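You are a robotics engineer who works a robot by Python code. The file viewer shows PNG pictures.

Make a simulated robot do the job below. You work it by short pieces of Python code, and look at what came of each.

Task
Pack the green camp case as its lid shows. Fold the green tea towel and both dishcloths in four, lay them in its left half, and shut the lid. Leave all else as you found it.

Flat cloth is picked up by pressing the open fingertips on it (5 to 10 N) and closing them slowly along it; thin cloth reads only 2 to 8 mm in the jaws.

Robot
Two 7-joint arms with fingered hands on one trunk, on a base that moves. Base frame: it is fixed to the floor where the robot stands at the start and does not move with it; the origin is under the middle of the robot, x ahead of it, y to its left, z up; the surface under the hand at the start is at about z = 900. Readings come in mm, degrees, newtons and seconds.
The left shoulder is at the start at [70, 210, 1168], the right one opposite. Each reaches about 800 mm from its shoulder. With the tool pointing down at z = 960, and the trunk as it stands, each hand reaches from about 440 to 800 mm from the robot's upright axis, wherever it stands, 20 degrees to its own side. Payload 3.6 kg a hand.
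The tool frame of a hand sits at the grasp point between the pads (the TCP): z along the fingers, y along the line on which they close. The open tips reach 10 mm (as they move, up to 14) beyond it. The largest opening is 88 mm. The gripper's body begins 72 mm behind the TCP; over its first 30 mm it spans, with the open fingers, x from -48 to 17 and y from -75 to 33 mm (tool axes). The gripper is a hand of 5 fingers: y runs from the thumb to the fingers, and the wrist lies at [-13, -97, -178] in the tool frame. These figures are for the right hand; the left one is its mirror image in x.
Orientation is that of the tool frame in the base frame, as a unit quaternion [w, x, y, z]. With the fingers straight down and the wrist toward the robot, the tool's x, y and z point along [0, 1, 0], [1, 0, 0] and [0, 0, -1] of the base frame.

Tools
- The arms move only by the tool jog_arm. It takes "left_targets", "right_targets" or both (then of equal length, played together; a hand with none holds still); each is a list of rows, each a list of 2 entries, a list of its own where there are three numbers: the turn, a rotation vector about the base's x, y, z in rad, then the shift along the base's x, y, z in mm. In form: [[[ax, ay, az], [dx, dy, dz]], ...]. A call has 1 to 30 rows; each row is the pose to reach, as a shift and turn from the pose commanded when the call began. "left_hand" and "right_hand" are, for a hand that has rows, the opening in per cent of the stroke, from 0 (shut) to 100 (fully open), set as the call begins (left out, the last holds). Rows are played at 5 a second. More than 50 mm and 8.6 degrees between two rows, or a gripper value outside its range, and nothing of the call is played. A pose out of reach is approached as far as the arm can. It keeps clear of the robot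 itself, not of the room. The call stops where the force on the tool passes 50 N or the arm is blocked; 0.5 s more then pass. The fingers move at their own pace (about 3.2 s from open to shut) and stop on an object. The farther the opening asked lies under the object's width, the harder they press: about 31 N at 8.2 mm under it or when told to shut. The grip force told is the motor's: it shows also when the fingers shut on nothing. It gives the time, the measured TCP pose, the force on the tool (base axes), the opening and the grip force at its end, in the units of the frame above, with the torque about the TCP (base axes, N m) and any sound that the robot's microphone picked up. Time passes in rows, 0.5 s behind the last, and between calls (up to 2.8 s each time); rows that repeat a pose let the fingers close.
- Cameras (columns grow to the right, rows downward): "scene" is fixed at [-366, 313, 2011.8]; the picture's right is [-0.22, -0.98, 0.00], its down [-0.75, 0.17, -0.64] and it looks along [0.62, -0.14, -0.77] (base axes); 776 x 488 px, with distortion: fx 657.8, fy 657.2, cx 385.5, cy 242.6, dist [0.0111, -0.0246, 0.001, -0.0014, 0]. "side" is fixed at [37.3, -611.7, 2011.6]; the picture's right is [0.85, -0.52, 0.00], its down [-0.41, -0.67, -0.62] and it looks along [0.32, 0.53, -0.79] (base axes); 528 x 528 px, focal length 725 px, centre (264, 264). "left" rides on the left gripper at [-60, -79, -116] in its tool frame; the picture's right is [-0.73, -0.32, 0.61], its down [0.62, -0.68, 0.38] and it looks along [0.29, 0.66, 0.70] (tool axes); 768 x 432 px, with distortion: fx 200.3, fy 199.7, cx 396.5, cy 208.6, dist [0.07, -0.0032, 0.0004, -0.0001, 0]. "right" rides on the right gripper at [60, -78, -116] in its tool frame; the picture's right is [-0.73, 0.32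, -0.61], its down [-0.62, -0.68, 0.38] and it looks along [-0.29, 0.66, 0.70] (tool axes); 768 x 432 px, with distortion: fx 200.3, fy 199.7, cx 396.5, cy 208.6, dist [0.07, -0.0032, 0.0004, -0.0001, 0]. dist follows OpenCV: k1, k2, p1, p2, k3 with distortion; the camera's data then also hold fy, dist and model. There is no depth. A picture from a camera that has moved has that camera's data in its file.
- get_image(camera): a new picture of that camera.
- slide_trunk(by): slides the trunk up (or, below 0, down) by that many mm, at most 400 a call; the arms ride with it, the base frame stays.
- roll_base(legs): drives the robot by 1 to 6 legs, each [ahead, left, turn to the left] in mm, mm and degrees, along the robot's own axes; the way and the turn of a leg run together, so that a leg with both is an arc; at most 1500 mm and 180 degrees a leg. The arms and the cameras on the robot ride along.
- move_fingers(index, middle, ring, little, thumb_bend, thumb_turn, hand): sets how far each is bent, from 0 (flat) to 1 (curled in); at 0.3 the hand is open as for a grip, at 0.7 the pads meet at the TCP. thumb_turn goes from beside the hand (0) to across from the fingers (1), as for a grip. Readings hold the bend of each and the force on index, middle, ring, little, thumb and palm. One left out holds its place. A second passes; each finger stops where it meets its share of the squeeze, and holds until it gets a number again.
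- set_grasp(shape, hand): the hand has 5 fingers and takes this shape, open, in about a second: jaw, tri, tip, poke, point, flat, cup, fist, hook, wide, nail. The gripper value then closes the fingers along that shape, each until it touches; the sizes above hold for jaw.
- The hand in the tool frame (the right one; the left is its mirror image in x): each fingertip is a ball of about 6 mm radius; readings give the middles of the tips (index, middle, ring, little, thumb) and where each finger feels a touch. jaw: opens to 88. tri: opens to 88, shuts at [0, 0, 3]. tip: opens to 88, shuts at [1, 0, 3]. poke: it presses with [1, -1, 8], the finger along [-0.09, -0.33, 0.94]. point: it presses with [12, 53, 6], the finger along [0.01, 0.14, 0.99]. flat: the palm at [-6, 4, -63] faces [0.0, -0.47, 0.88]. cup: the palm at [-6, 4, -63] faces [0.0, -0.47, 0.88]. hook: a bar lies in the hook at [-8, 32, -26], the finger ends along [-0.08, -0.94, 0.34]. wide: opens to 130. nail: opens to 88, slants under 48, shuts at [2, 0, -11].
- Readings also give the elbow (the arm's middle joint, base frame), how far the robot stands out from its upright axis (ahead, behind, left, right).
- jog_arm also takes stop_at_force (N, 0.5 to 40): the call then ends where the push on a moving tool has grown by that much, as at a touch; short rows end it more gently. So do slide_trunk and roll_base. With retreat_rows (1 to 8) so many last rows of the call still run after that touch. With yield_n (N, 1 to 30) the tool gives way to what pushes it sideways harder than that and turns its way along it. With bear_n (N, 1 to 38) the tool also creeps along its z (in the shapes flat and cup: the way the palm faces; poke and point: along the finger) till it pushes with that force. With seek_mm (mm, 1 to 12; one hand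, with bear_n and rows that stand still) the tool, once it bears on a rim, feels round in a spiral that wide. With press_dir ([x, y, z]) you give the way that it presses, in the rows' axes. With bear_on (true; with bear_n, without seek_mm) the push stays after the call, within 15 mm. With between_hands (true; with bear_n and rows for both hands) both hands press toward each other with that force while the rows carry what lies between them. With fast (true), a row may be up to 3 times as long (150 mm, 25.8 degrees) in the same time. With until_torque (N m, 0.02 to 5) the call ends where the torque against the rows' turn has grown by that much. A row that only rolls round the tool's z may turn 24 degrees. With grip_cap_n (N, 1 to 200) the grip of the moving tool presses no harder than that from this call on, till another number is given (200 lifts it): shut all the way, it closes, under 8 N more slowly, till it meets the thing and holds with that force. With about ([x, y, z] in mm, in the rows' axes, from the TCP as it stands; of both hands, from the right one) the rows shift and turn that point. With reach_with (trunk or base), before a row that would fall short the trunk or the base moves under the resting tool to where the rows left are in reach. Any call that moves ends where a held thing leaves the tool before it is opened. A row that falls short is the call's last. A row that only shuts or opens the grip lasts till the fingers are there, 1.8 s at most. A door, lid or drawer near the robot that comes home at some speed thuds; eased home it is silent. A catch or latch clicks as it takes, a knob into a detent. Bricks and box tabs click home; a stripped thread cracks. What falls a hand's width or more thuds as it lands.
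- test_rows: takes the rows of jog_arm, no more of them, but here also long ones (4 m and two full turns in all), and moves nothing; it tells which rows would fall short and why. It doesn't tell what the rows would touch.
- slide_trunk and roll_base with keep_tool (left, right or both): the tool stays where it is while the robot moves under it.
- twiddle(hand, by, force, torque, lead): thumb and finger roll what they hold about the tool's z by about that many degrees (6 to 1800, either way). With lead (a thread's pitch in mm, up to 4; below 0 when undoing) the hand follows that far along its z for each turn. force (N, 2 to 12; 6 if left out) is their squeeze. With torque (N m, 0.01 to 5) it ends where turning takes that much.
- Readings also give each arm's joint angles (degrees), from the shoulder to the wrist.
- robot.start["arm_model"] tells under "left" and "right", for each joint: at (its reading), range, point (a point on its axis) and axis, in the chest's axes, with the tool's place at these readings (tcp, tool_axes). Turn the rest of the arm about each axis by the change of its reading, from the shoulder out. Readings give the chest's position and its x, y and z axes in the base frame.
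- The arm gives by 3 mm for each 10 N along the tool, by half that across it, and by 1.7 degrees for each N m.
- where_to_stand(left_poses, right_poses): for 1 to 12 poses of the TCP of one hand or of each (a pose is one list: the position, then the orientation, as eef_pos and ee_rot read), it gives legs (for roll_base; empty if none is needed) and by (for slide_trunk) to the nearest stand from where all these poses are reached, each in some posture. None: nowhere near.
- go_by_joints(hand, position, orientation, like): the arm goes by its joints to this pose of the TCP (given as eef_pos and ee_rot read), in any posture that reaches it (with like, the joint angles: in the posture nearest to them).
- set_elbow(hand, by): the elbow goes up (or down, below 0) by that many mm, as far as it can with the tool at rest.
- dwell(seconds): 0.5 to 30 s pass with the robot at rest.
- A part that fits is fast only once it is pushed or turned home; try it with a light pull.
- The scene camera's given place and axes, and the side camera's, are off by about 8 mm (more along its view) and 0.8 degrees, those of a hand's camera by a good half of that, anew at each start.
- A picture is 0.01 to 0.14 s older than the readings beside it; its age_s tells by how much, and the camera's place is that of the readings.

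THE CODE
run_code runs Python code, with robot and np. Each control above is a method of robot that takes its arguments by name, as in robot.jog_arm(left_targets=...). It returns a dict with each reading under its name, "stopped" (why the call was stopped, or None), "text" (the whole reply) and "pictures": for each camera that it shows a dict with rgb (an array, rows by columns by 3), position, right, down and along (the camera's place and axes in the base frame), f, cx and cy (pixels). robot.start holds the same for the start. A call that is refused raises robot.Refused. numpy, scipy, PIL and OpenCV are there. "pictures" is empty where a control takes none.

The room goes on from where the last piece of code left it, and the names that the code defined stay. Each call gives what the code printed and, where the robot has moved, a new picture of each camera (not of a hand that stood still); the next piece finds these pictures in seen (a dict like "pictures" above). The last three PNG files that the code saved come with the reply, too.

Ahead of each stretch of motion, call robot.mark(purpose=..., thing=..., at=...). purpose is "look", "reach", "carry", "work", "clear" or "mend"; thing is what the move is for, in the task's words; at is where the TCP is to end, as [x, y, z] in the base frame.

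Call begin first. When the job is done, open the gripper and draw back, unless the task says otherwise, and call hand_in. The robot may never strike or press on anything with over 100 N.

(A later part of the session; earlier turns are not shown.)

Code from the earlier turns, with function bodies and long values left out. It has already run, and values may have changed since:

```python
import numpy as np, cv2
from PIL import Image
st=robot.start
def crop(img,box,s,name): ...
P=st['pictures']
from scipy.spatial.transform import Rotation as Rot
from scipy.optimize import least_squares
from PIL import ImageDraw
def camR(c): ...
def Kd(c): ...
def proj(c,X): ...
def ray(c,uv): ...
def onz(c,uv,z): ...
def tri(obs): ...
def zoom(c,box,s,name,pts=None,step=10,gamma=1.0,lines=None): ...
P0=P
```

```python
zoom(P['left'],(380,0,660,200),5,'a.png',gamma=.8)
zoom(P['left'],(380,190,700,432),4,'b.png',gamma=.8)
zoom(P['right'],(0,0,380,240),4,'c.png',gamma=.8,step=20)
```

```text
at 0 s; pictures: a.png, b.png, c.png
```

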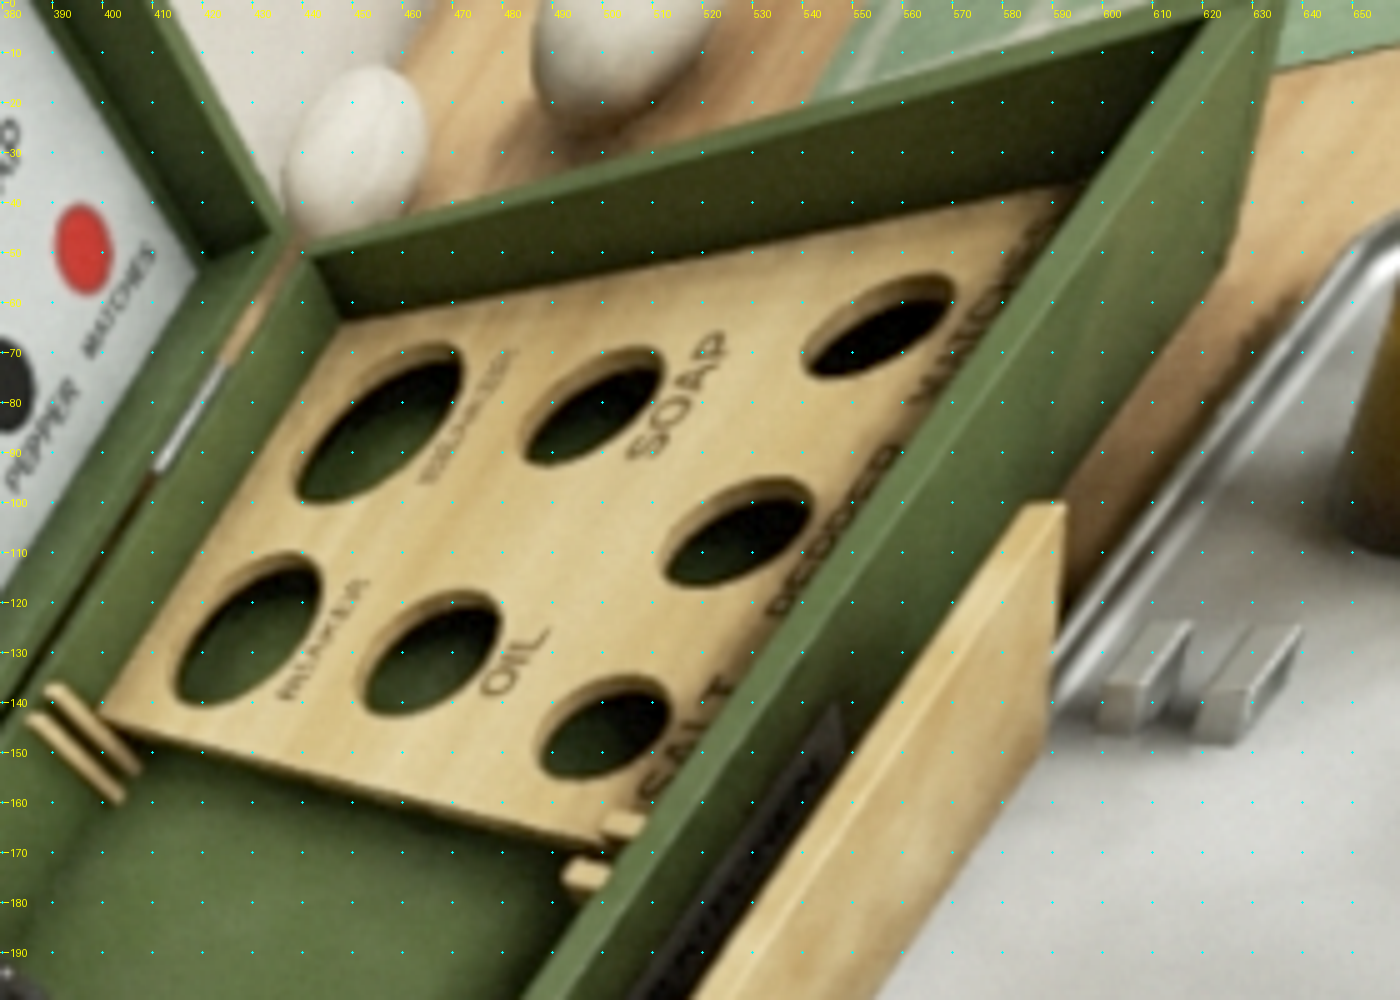

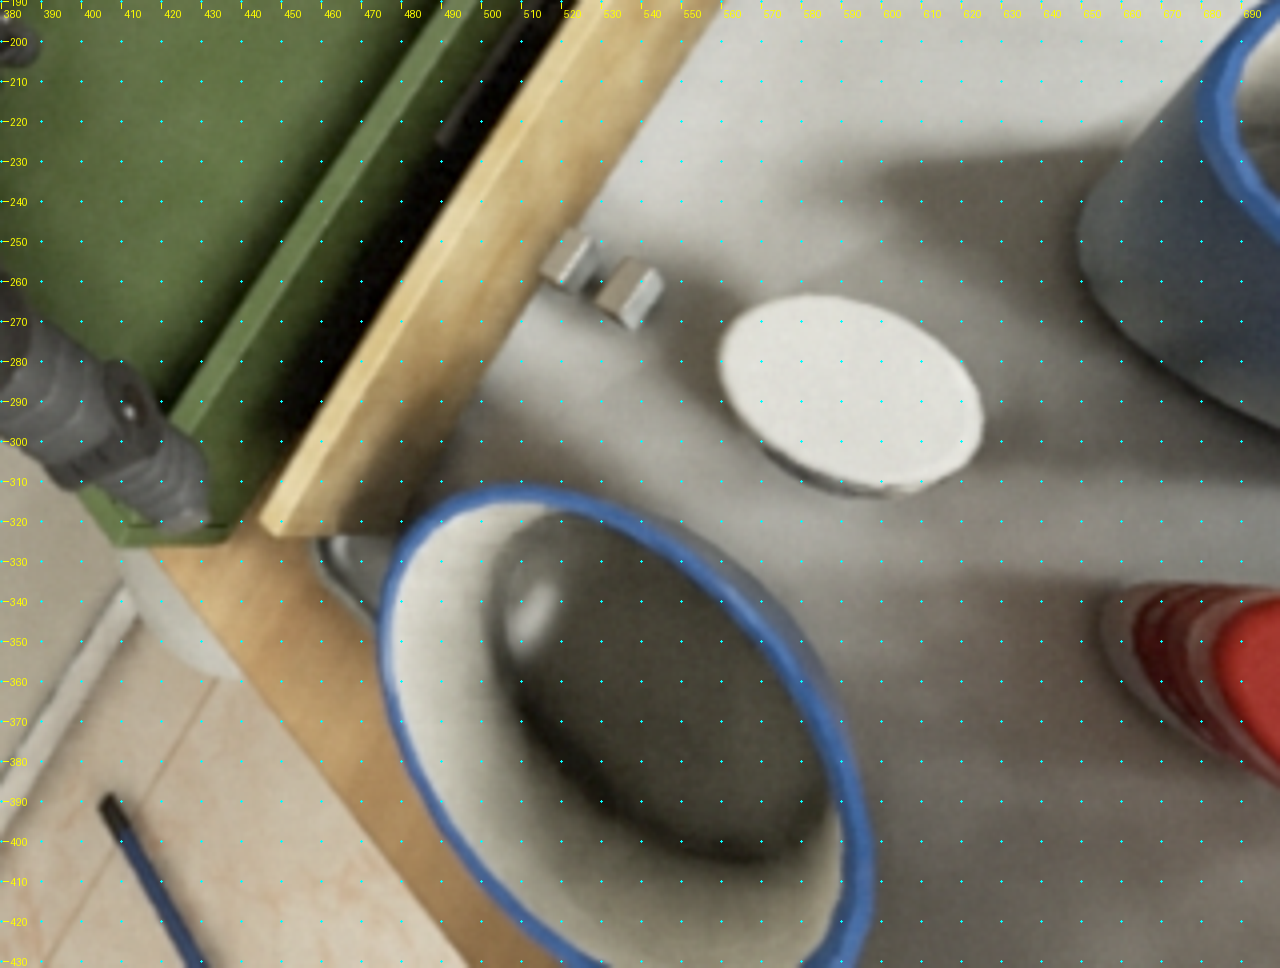

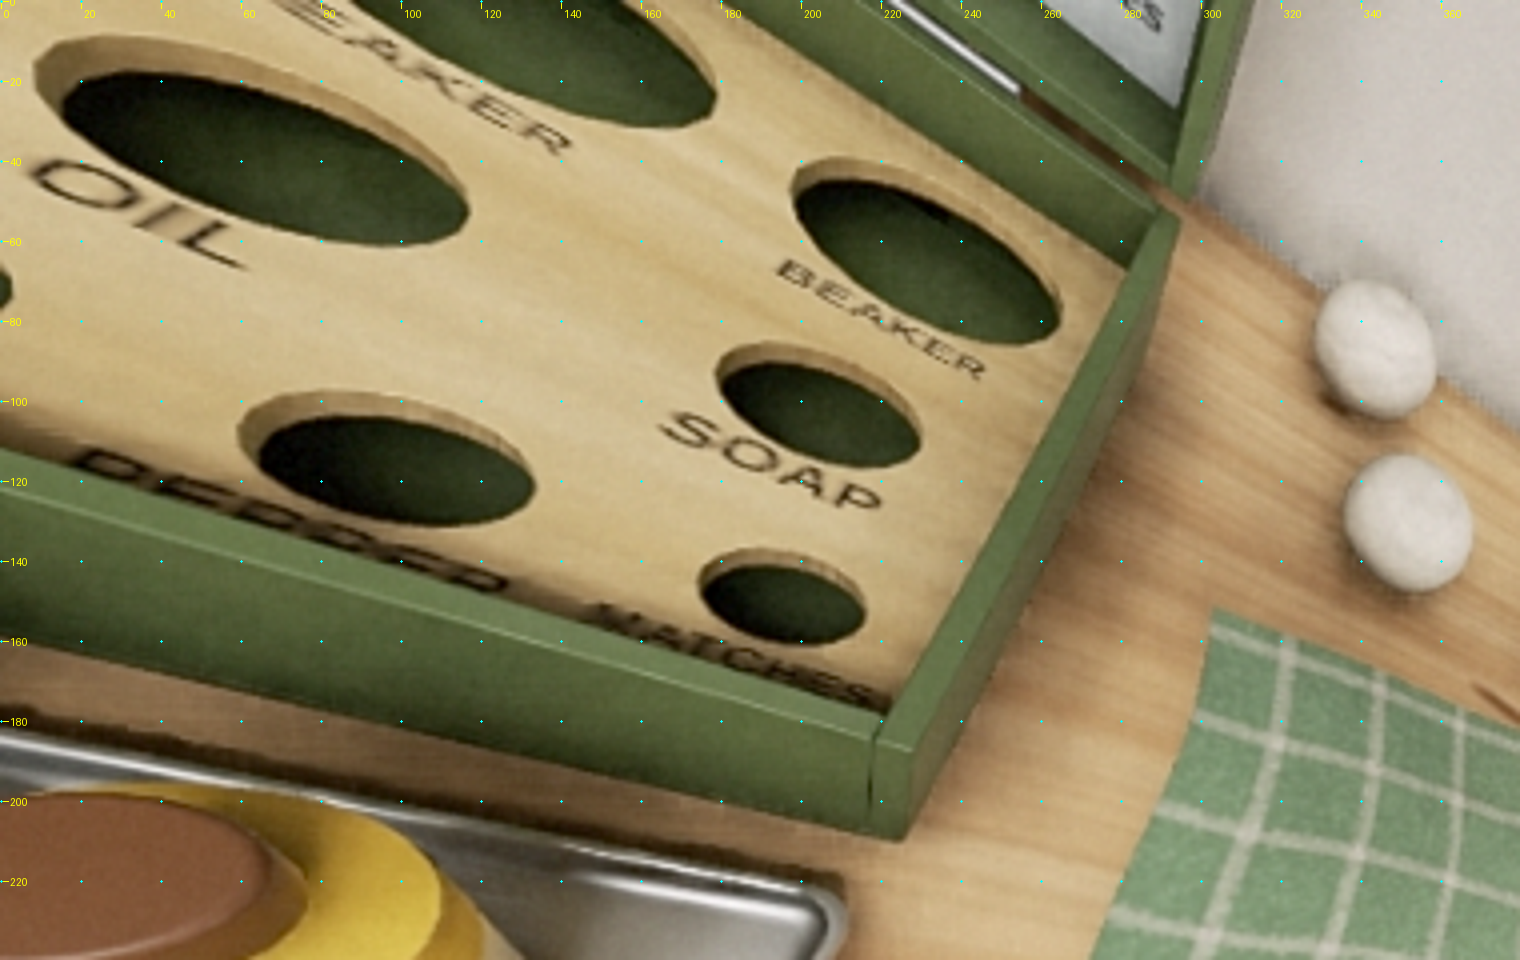

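```python
zoom(P['side'],(250,100,450,300),6,'a.png',gamma=.8)
zoom(P['side'],(310,240,528,528),4,'b.png',gamma=.8)
zoom(P['scene'],(380,70,680,300),5,'c.png',gamma=.8)
```

```text
at 0 s; pictures: a.png, b.png, c.png
```

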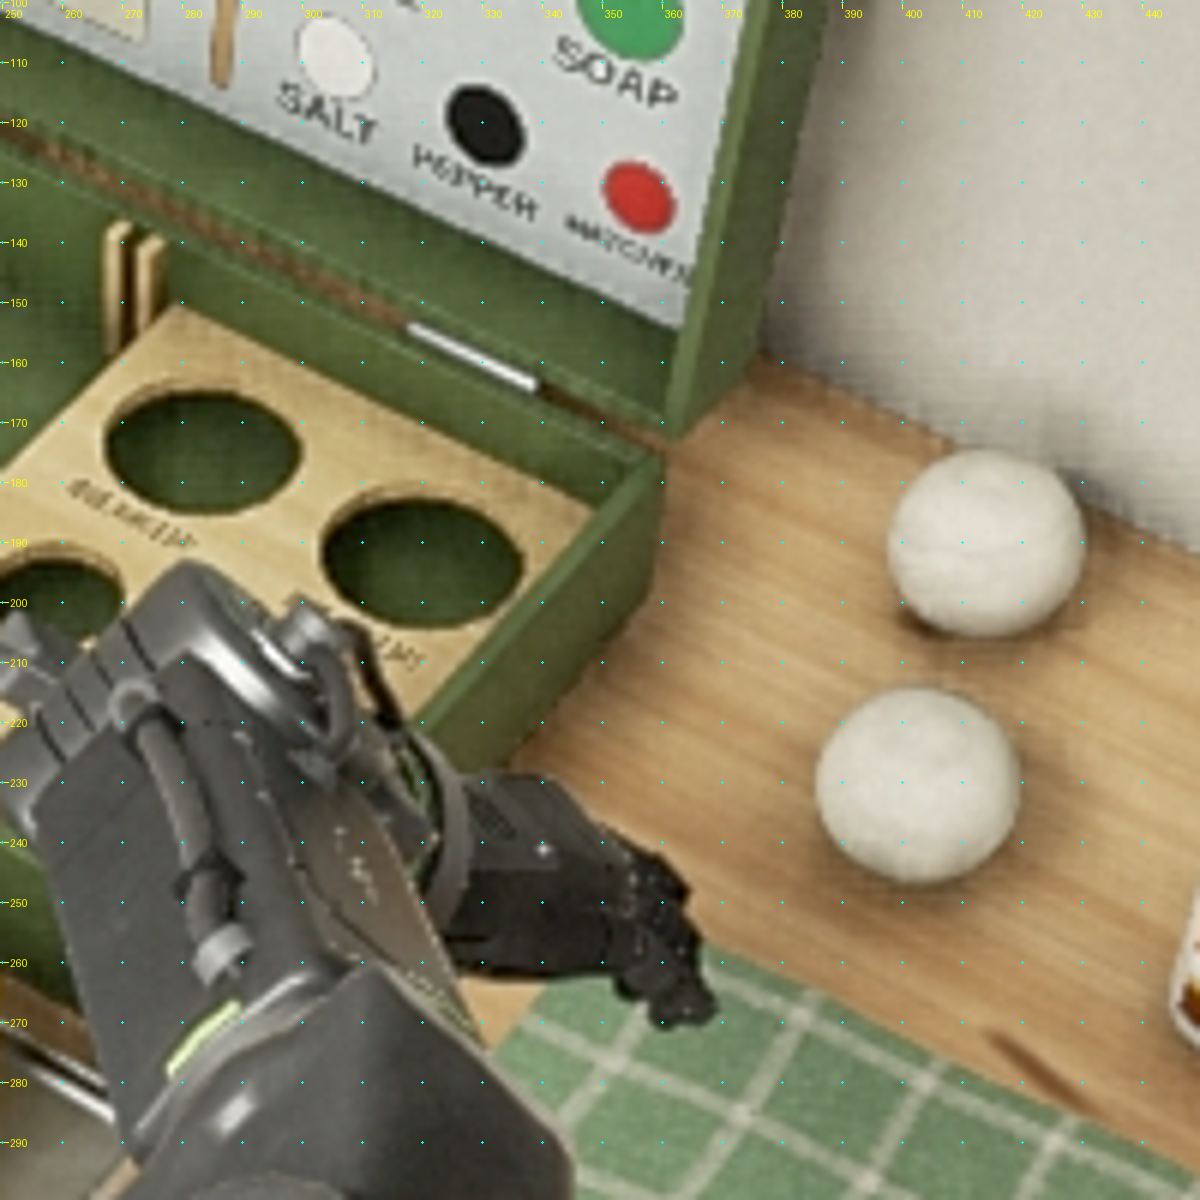

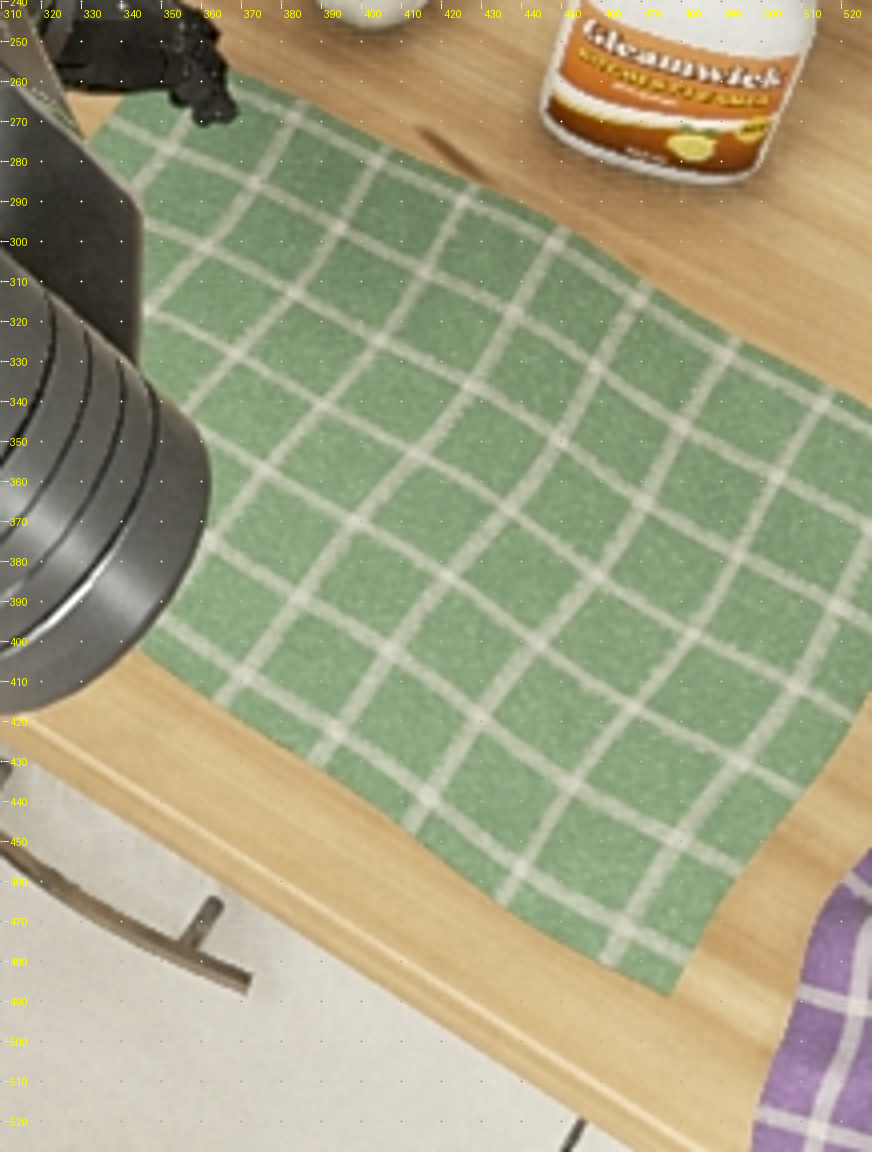

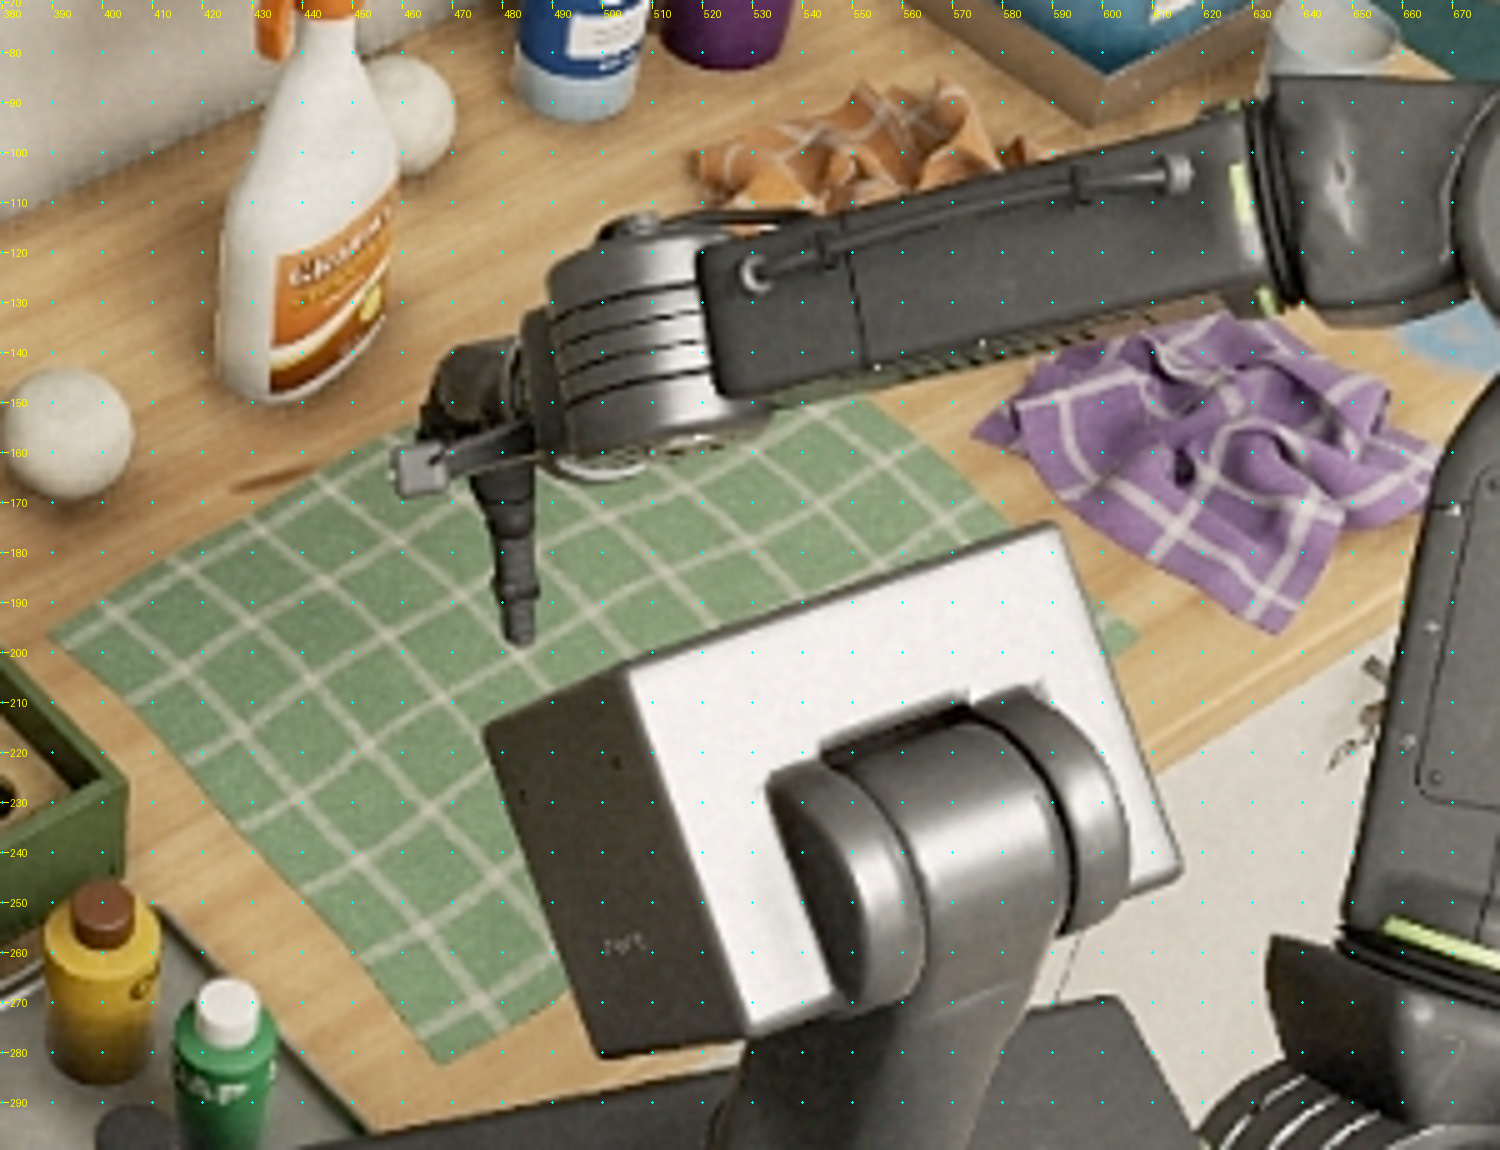

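```python
obs={
'FRt':{'scene':(405.2,225.3),'right':(228,187)},
'FLt':{'scene':(224,323),'side':(116.8,165.7),'left':(408,326)},
'BLt':{'scene':(166.7,235.3),'side':(199,98)},
'BRt':{'scene':(337.3,155.5),'side':(360.3,176),'left':(439,49),'right':(294.5,54.5)},
'FLb':{'scene':(230.5,341.3),'left':(436,325.5)},
'FRb':{'left':(625,53),'right':(226,210)},
'b1':{'scene':(355.3,137.3),'side':(414,190),'left':(450.5,30),'right':(343.5,87)},
'b2':{'scene':(393,156.5),'side':(402.5,230.3),'right':(352,130)},
'hR0':{'scene':(297.5,171.7),'side':(317.7,154),'left':(411,93.5)},
'hR1':{'scene':(316.2,163.7),'side':(339,163.8),'left':(424.5,72.5),'right':(254.5,22)},
'hL1':{'scene':(211.7,212.5),'side':(237,115)},
'tFL':{'scene':(389.3,196.5),'right':(303,151)},
'tNL':{'scene':(468.3,282.5),'right':(209.5,369.5)},
'tNR':{'scene':(607.5,196.7),'side':(477,488),'right':(472,349.5)},
'salt':{'scene':(313.3,322.3),'side':(132.5,221),'left':(591.5,287.5)},
'match':{'scene':(326.5,346),'side':(111,239.3)},
'oil':{'scene':(400.2,251),'side':(235.5,258)},
'soap':{'scene':(425,270.3),'side':(217,285.3)},
'pep':{'scene':(407,296.5),'side':(185.5,284)},
'dTL':{'scene':(250.5,322),'side':(118,179),'left':(447,321)},
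'dTR':{'scene':(360,259.3),'side':(219,232),'left':(589,100.5)},
'dkBL':{'scene':(267,201.5),'side':(279.3,150.3),'left':(400,142.5)},
'dkBR':{'scene':(337,167.8),'left':(447.5,64),'right':(281.5,66.5)},
'redc':{'scene':(305,133.7),'side':(356,132.5),'left':(396.3,49.2)},
'g1':{'scene':(444.5,186),'side':(395,296.5)},
}
def q2R(q): return Rot.from_quat([q[1],q[2],q[3],q[0]]).as_matrix()
def R2q(R):
    x,y,z,w=Rot.from_matrix(R).as_quat(); return [float(w),float(x),float(y),float(z)]
def tips(r,h): return np.array(r[h+'_eef_pos'])+np.array(r[h+'_fingertips'])@q2R(r[h+'_ee_rot']).T
known=[(tips(st,'left')[4],{'scene':(257,297.5),'side':(114.5,156)}),(tips(st,'right')[4],{'scene':(483.5,196)})]
del obs['g1']
names=['scene','side','left','right']
def adj(c,p):
    # p: rotation (camera axes, rad) and shift (camera axes, mm)
    R=camR(c); R2=Rot.from_rotvec(p[:3]).as_matrix()@R
    d=dict(c); d['right'],d['down'],d['along']=R2; d['position']=np.array(c['position'])+R.T@p[3:6]; return d
keys=list(obs)
X0=np.array([tri([(P0[c],uv) for c,uv in obs[k].items()])[0] for k in keys])
sig={'scene':(np.radians(.5),5),'side':(np.radians(.5),5),'left':(np.radians(.3),2.5),'right':(np.radians(.3),2.5)}
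def res(x):
    cs={n:adj(P0[n],x[6*i:6*i+6]) for i,n in enumerate(names)}; X=x[24:].reshape(-1,3); r=[]
    for k,Xk in zip(keys,X):
        for c,uv in obs[k].items(): r+=list((proj(cs[c],Xk)[0]-uv)/.6)
    for Xk,o in known:
        for c,uv in o.items(): r+=list((proj(cs[c],Xk)[0]-uv)/.8)
    for i,n in enumerate(names):
        r+=list(x[6*i:6*i+3]/sig[n][0])+list(x[6*i+3:6*i+6]/sig[n][1])
    zz=[X[keys.index(k),2] for k in ['FRt','FLt','BLt','BRt']]; r+=list((zz-np.mean(zz))/1.)
    zz=[X[keys.index(k),2] for k in ['FLb','FRb','tFL','tNL','tNR']]; r+=list((zz-np.mean(zz))/1.5)
    return np.array(r)
s=least_squares(res,np.r_[np.zeros(24),X0.ravel()],loss='soft_l1',x_scale='jac')
CAL={n:s.x[6*i:6*i+6] for i,n in enumerate(names)}
for n in names: print(n,np.degrees(CAL[n][:3]).round(2).tolist(),CAL[n][3:])
C0={n:adj(P0[n],CAL[n]) for n in names}
for k,a in zip(keys,X0): print(k,a,*tri([(C0[c],uv) for c,uv in obs[k].items()]))
for Xk,o in known: print(Xk,[(proj(C0[c],Xk)[0]-uv) for c,uv in o.items()])
print(proj(C0['left'],tips(st,'left')),proj(C0['right'],tips(st,'right')))
```

```text
scene [0.2, -0.11, -0.25] [ 4.7  2.8 -1.7]
side [-0.03, -0.19, -0.14] [-1.1  1.4  6.6]
left [-0.03, -0.26, -0.14] [ 1.2 -2.4 -6.2]
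right [0.09, -0.07, 0.53] [1.1 2.5 0.2]
FRt [511.4  73.8 971.1] [507.9  69.1 965.5] [0.2, 0.4]
FLt [346.4 459.1 971.7] [346.8 457.4 967. ] [0.2, 0.4, 0.5]
BLt [589.3 562.2 971.2] [591.8 558.9 965. ] [0.1, 0.1]
BRt [756.6 178.8 965.6] [751.5 172.8 966.3] [0.8, 0.4, 1.5, 1.2]
FLb [349.7 459.6 907.2] [346.7 457.  901.8] [0.1, 0.1]
FRb [512.9  74.4 895.5] [508.5  68.8 899.6] [0.2, 0.2]
b1 [849.5 116.5 930.6] [843.4 110.7 931.7] [0.8, 0.9, 1.4, 0.7]
b2 [760.9  42.2 931.6] [757.5  37.7 929.6] [0.3, 0.3, 0.6]
hR0 [714.9 274.8 970.1] [712.4 268.4 969.9] [0.5, 0.3, 0.2]
hR1 [738.  229.2 967.4] [733.4 223.1 967.7] [0.3, 0.1, 0.1, 0.4]
hL1 [632.7 468.1 971.9] [634.1 464.  966.4] [0.2, 0.2]
tFL [664.6  74.8 902.4] [656.1  69.7 902.6] [0.2, 0.3]
tNL [384.4 -29.5 911.4] [381.1 -36.3 899.4] [0.1, 0.1]
tNR [ 547.1 -421.1  901.6] [ 543.1 -424.4  901.5] [0.2, 0.3, 0.5]
salt [307.3 299.6 979.2] [305.9 295.2 976.3] [0.2, 0.2, 0.4]
match [253.3 281.9 976.7] [253.6 279.2 971.4] [0.2, 0.2]
oil [420.7 106.2 999.6] [419.3 102.1 996. ] [0.0, 0.0]
soap [ 363.2   70.4 1000. ] [361.6  66.6 996.4] [0.1, 0.1]
pep [323.4 115.  981. ] [322.3 111.5 977. ] [0.3, 0.3]
dTL [329.  409.3 985.4] [329.1 407.1 980.3] [0.3, 0.4, 1.2]
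dTR [431.9 187.9 980.7] [429.7 182.1 980.2] [0.4, 0.4, 0.2]
dkBL [669.7 352.8 938.1] [668.8 347.  936.7] [0.3, 0.6, 0.7]
dkBR [746.7 183.  938.3] [735.4 177.  941.9] [0.4, 0.4, 0.2]
redc [ 783.8  243.7 1019.4] [ 780.1  236.9 1019.8] [0.1, 0.0, 0.1]
[ 322.5  381.8 1065.6] [array([ 1. , -1.6]), array([-0.8,  0.1])]
[ 437.7  -65.8 1094.3] [array([0.4, 0.6])]
[[385.3 203.2]
 [374.7 212.2]
 [362.8 219.7]
 [341.1 224.5]
 [423.8 314. ]] [[404.2 198.5]
 [414.7 207.7]
 [427.7 216.1]
 [449.5 220.7]
 [361.7 314.3]]
at 0 s; pictures: none, as the robot has not moved
```

```python
TH=np.radians(22.6)
U=np.array([np.cos(TH),np.sin(TH),0]); V=np.array([-np.sin(TH),np.cos(TH),0]); Z=np.array([0,0,1.])
RC=np.c_[U,V,Z]
def W(u,v,z): return u*U+v*V+z*Z
def Cc(p): return np.array(p,float)@RC
PT={k:tri([(C0[c],uv) for c,uv in obs[k].items()])[0] for k in keys}
for k in keys: print(k,Cc(PT[k]))
def top(c,z,ur,vr,s=2,name=None,step=50,gamma=.85,pts=None,circ=None,lines=None):
    # picture: up = +u, left = +v
    us=np.arange(ur[1],ur[0],-1/s); vs=np.arange(vr[1],vr[0],-1/s)
    vv,uu=np.meshgrid(vs,us)
    X=uu.reshape(-1,1)*U+vv.reshape(-1,1)*V+z*Z
    uv=proj(c,X).astype(np.float32)
    Y=(X-np.array(c['position']))@camR(c).T
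    uv[(Y[:,2]<=0)|(np.hypot(Y[:,0],Y[:,1])>2.6*Y[:,2])]=-10
    a=cv2.remap(c['rgb'],uv[:,0].reshape(uu.shape),uv[:,1].reshape(uu.shape),cv2.INTER_CUBIC)
    if name is None: return a
    a=(255*(a/255.)**gamma).astype(np.uint8)
    im=Image.fromarray(a); d=ImageDraw.Draw(im)
    f=lambda u,v:((vr[1]-v)*s,(ur[1]-u)*s)
    gu=range(int(-(-ur[0]//step)*step),int(ur[1])+1,step); gv=range(int(-(-vr[0]//step)*step),int(vr[1])+1,step)
    for u in gu:
        d.text((2,f(u,0)[1]-5),str(u),fill=(255,255,0))
        for v in gv:
            x,y=f(u,v); d.line([x-3,y,x+3,y],fill=(0,255,255)); d.line([x,y-3,x,y+3],fill=(0,255,255))
    for v in gv: d.text((f(0,v)[0]-8,2),str(v),fill=(255,255,0))
    for p in (pts if pts is not None else []):
        x,y=f(p[0],p[1]); d.ellipse([x-3,y-3,x+3,y+3],fill=(255,0,255))
    for p in (circ if circ is not None else []):
        x,y=f(p[0],p[1]); r=p[2]*s; d.ellipse([x-r,y-r,x+r,y+r],outline=(255,0,255))
    for L in (lines or []): d.line([f(p[0],p[1]) for p in L],fill=(255,0,255))
    im.save(name); return im
top(C0['scene'],901,(200,950),(-1150,400),1,'a.png')
top(C0['side'],901,(200,950),(-900,400),1,'b.png')
top(C0['right'],901,(200,950),(-1150,0),1,'c.png')
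```

```text
FRt [ 495.4 -131.4  965.5]
FLt [495.9 289.  967. ]
BLt [761.2 288.6 965. ]
BRt [ 760.2 -129.2  966.3]
FLb [495.7 288.7 901.8]
FRb [ 495.9 -131.9  899.6]
b1 [ 821.1 -221.9  931.7]
b2 [ 713.8 -256.4  929.6]
hR0 [760.8 -26.  969.9]
hR1 [762.9 -75.9 967.7]
hL1 [763.7 184.7 966.4]
tFL [ 632.5 -187.8  902.6]
tNL [ 337.9 -180.   899.4]
tNR [ 338.3 -600.5  901.5]
salt [395.8 155.  976.3]
match [341.4 160.3 971.4]
oil [426.3 -66.9 996. ]
soap [359.4 -77.5 996.4]
pep [340.4 -20.9 977. ]
dTL [460.3 249.4 980.3]
dTR [466.7   3.  980.2]
dkBL [750.8  63.4 936.7]
dkBR [ 747.  -119.2  941.9]
redc [ 811.2  -81.1 1019.8]
at 0 s; pictures: a.png, b.png, c.png
```

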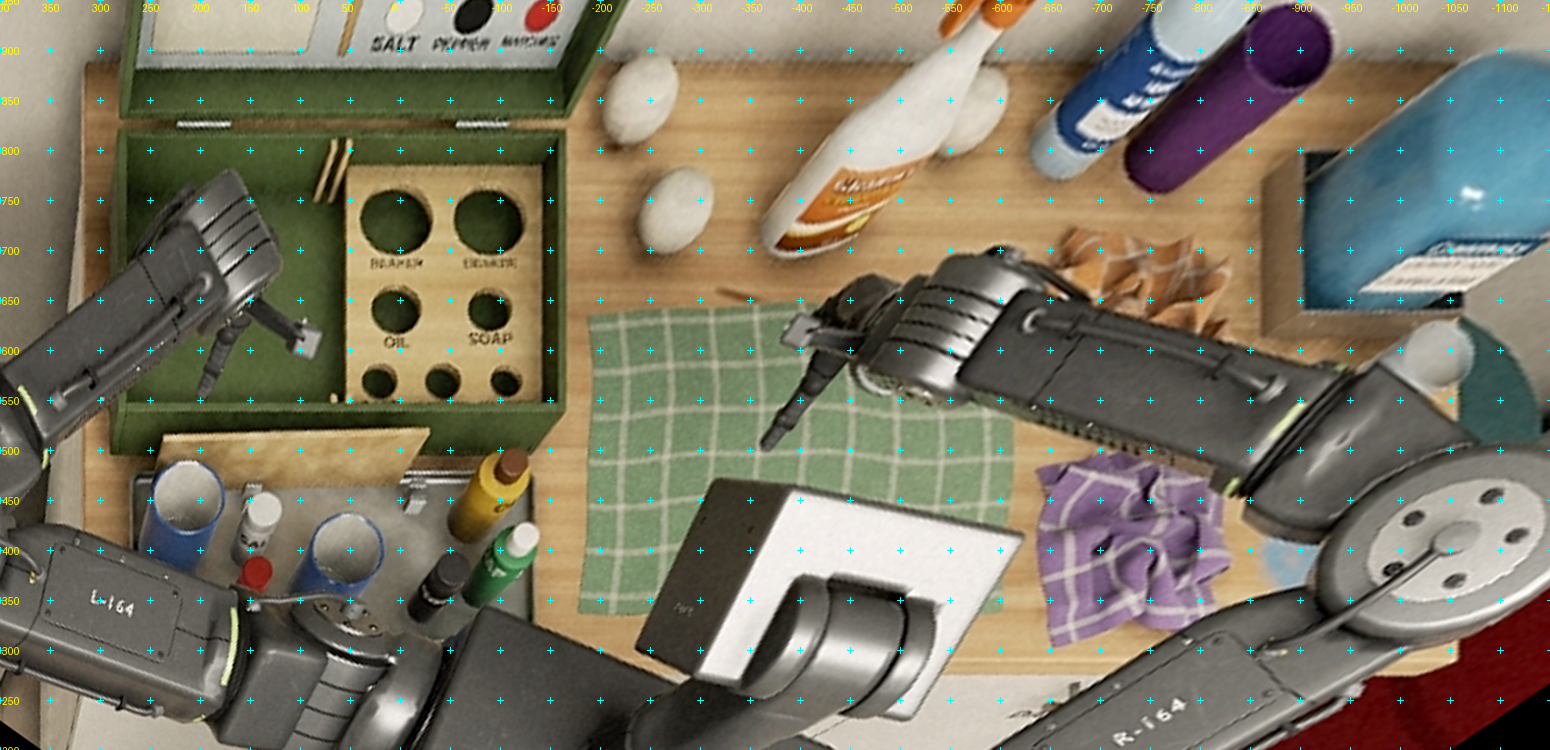

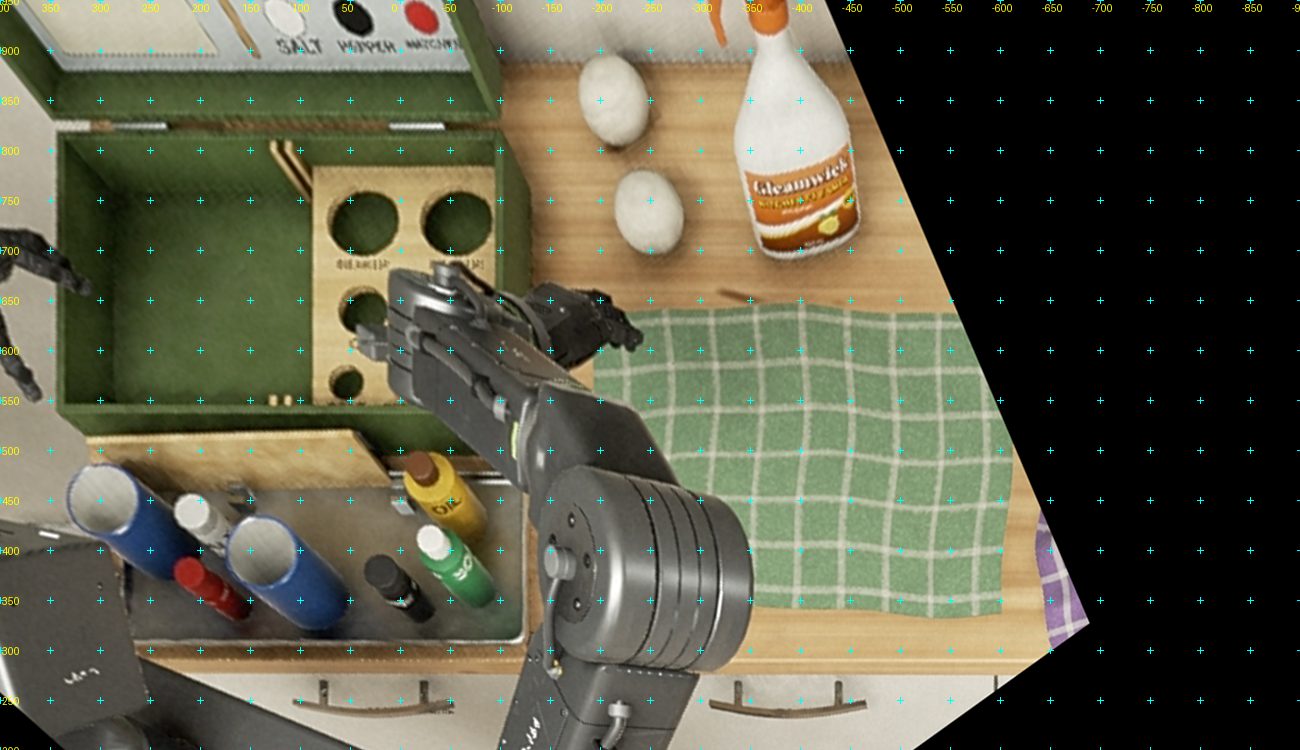

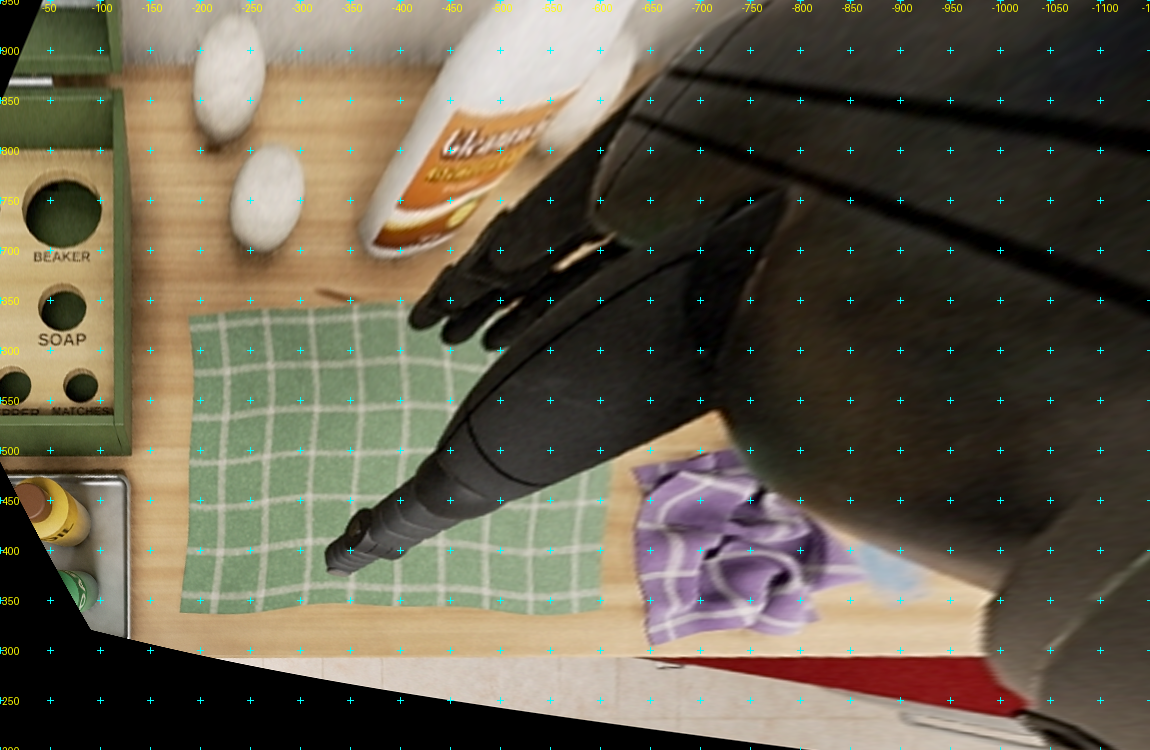

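```python
import time
def multi(cs,z,ur,vr,s,name,step=20,**k):
    ims=[top(c,z,ur,vr,s,'t.png',step=step,**k) for c in cs]
    w=sum(i.width for i in ims); im=Image.new('RGB',(w,ims[0].height)); x=0
    for i in ims: im.paste(i,(x,0)); x+=i.width
    import os; os.remove('t.png'); im.save(name)
multi([C0['scene'],C0['side']],938,(490,770),(-140,100),3,'a.png')
multi([C0['left'],C0['right']],938,(490,770),(-140,100),3,'b.png')
print([a for a in dir(robot) if not a.startswith('_')])
```

```text
['Refused', 'start']
at 0 s; pictures: a.png, b.png
```

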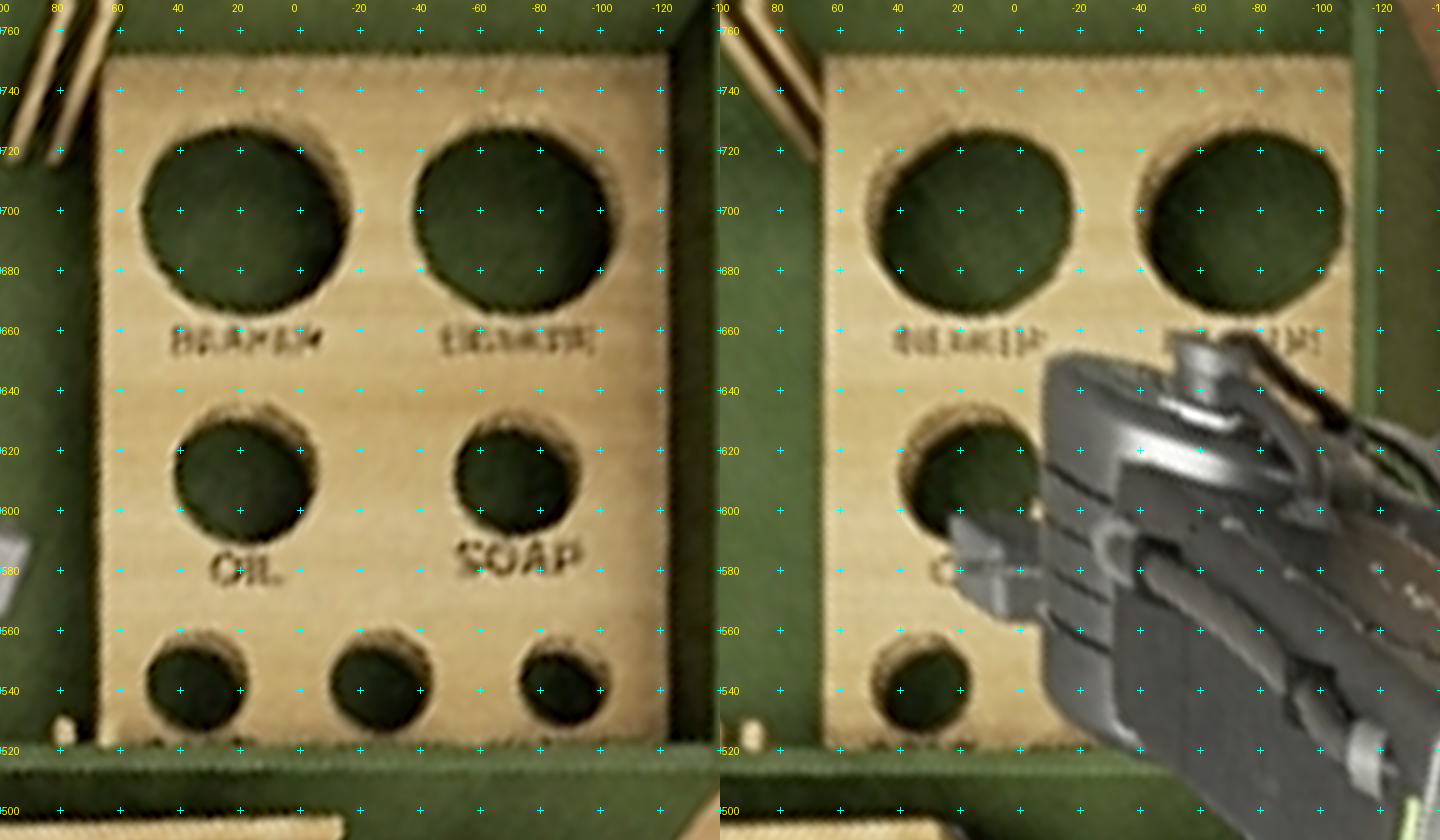

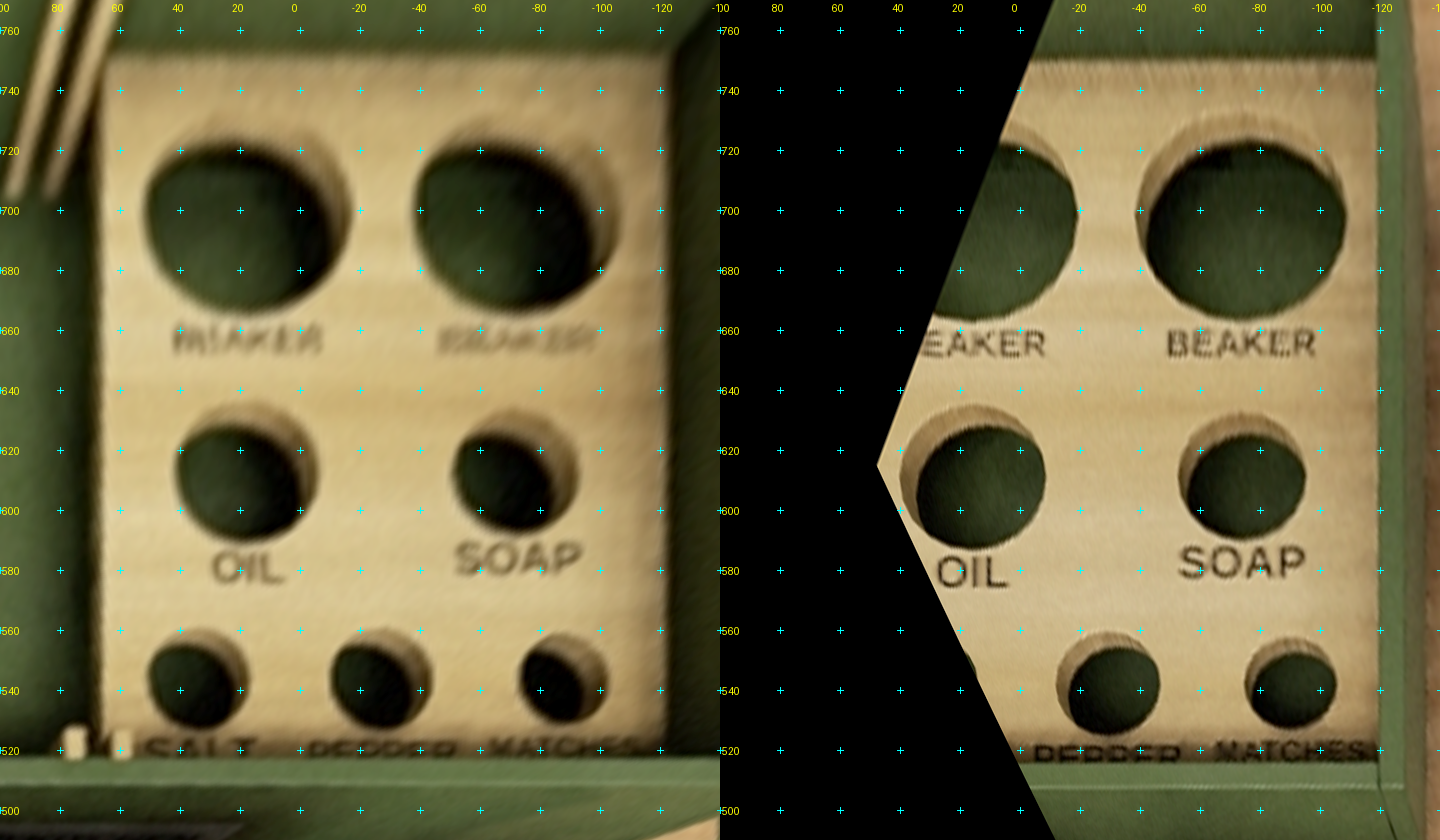

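```python
multi([C0['scene'],C0['side']],990,(300,480),(0,280),3,'a.png')
multi([C0['left']],990,(280,500),(-100,280),4,'b.png')
zoom(P0['scene'],(90,20,350,160),5,'c.png',gamma=.8)
AM=st['arm_model']
def fk(h,q,full=False):
    m=AM[h]; T=np.eye(4); pts=[]; axs=[]
    for i in range(7):
        a=np.array(m['axis'][i]); a=a/np.linalg.norm(a); p=np.array(m['point'][i])
        pts.append(T[:3,:3]@p+T[:3,3]); axs.append(T[:3,:3]@a)
        R=Rot.from_rotvec(a*np.radians(q[i]-m['at'][i])).as_matrix()
        E=np.eye(4); E[:3,:3]=R; E[:3,3]=p-R@p; T=T@E
    p=T[:3,:3]@np.array(m['tcp'])+T[:3,3]; R=T[:3,:3]@np.array(m['tool_axes']).T
    return (p,R,np.array(pts),np.array(axs)) if full else (p,R)
print(fk('left',AM['left']['at']),fk('right',AM['right']['at']))
```

```text
(array([368.1, 379.1, -99.3]), array([[ 0.,  1.,  0.],
       [ 1., -0.,  0.],
       [ 0.,  0., -1.]])) (array([484. , -67.7, -71.5]), array([[ 0.,  1.,  0.],
       [ 1., -0.,  0.],
       [ 0.,  0., -1.]]))
at 0 s; pictures: a.png, b.png, c.png
```

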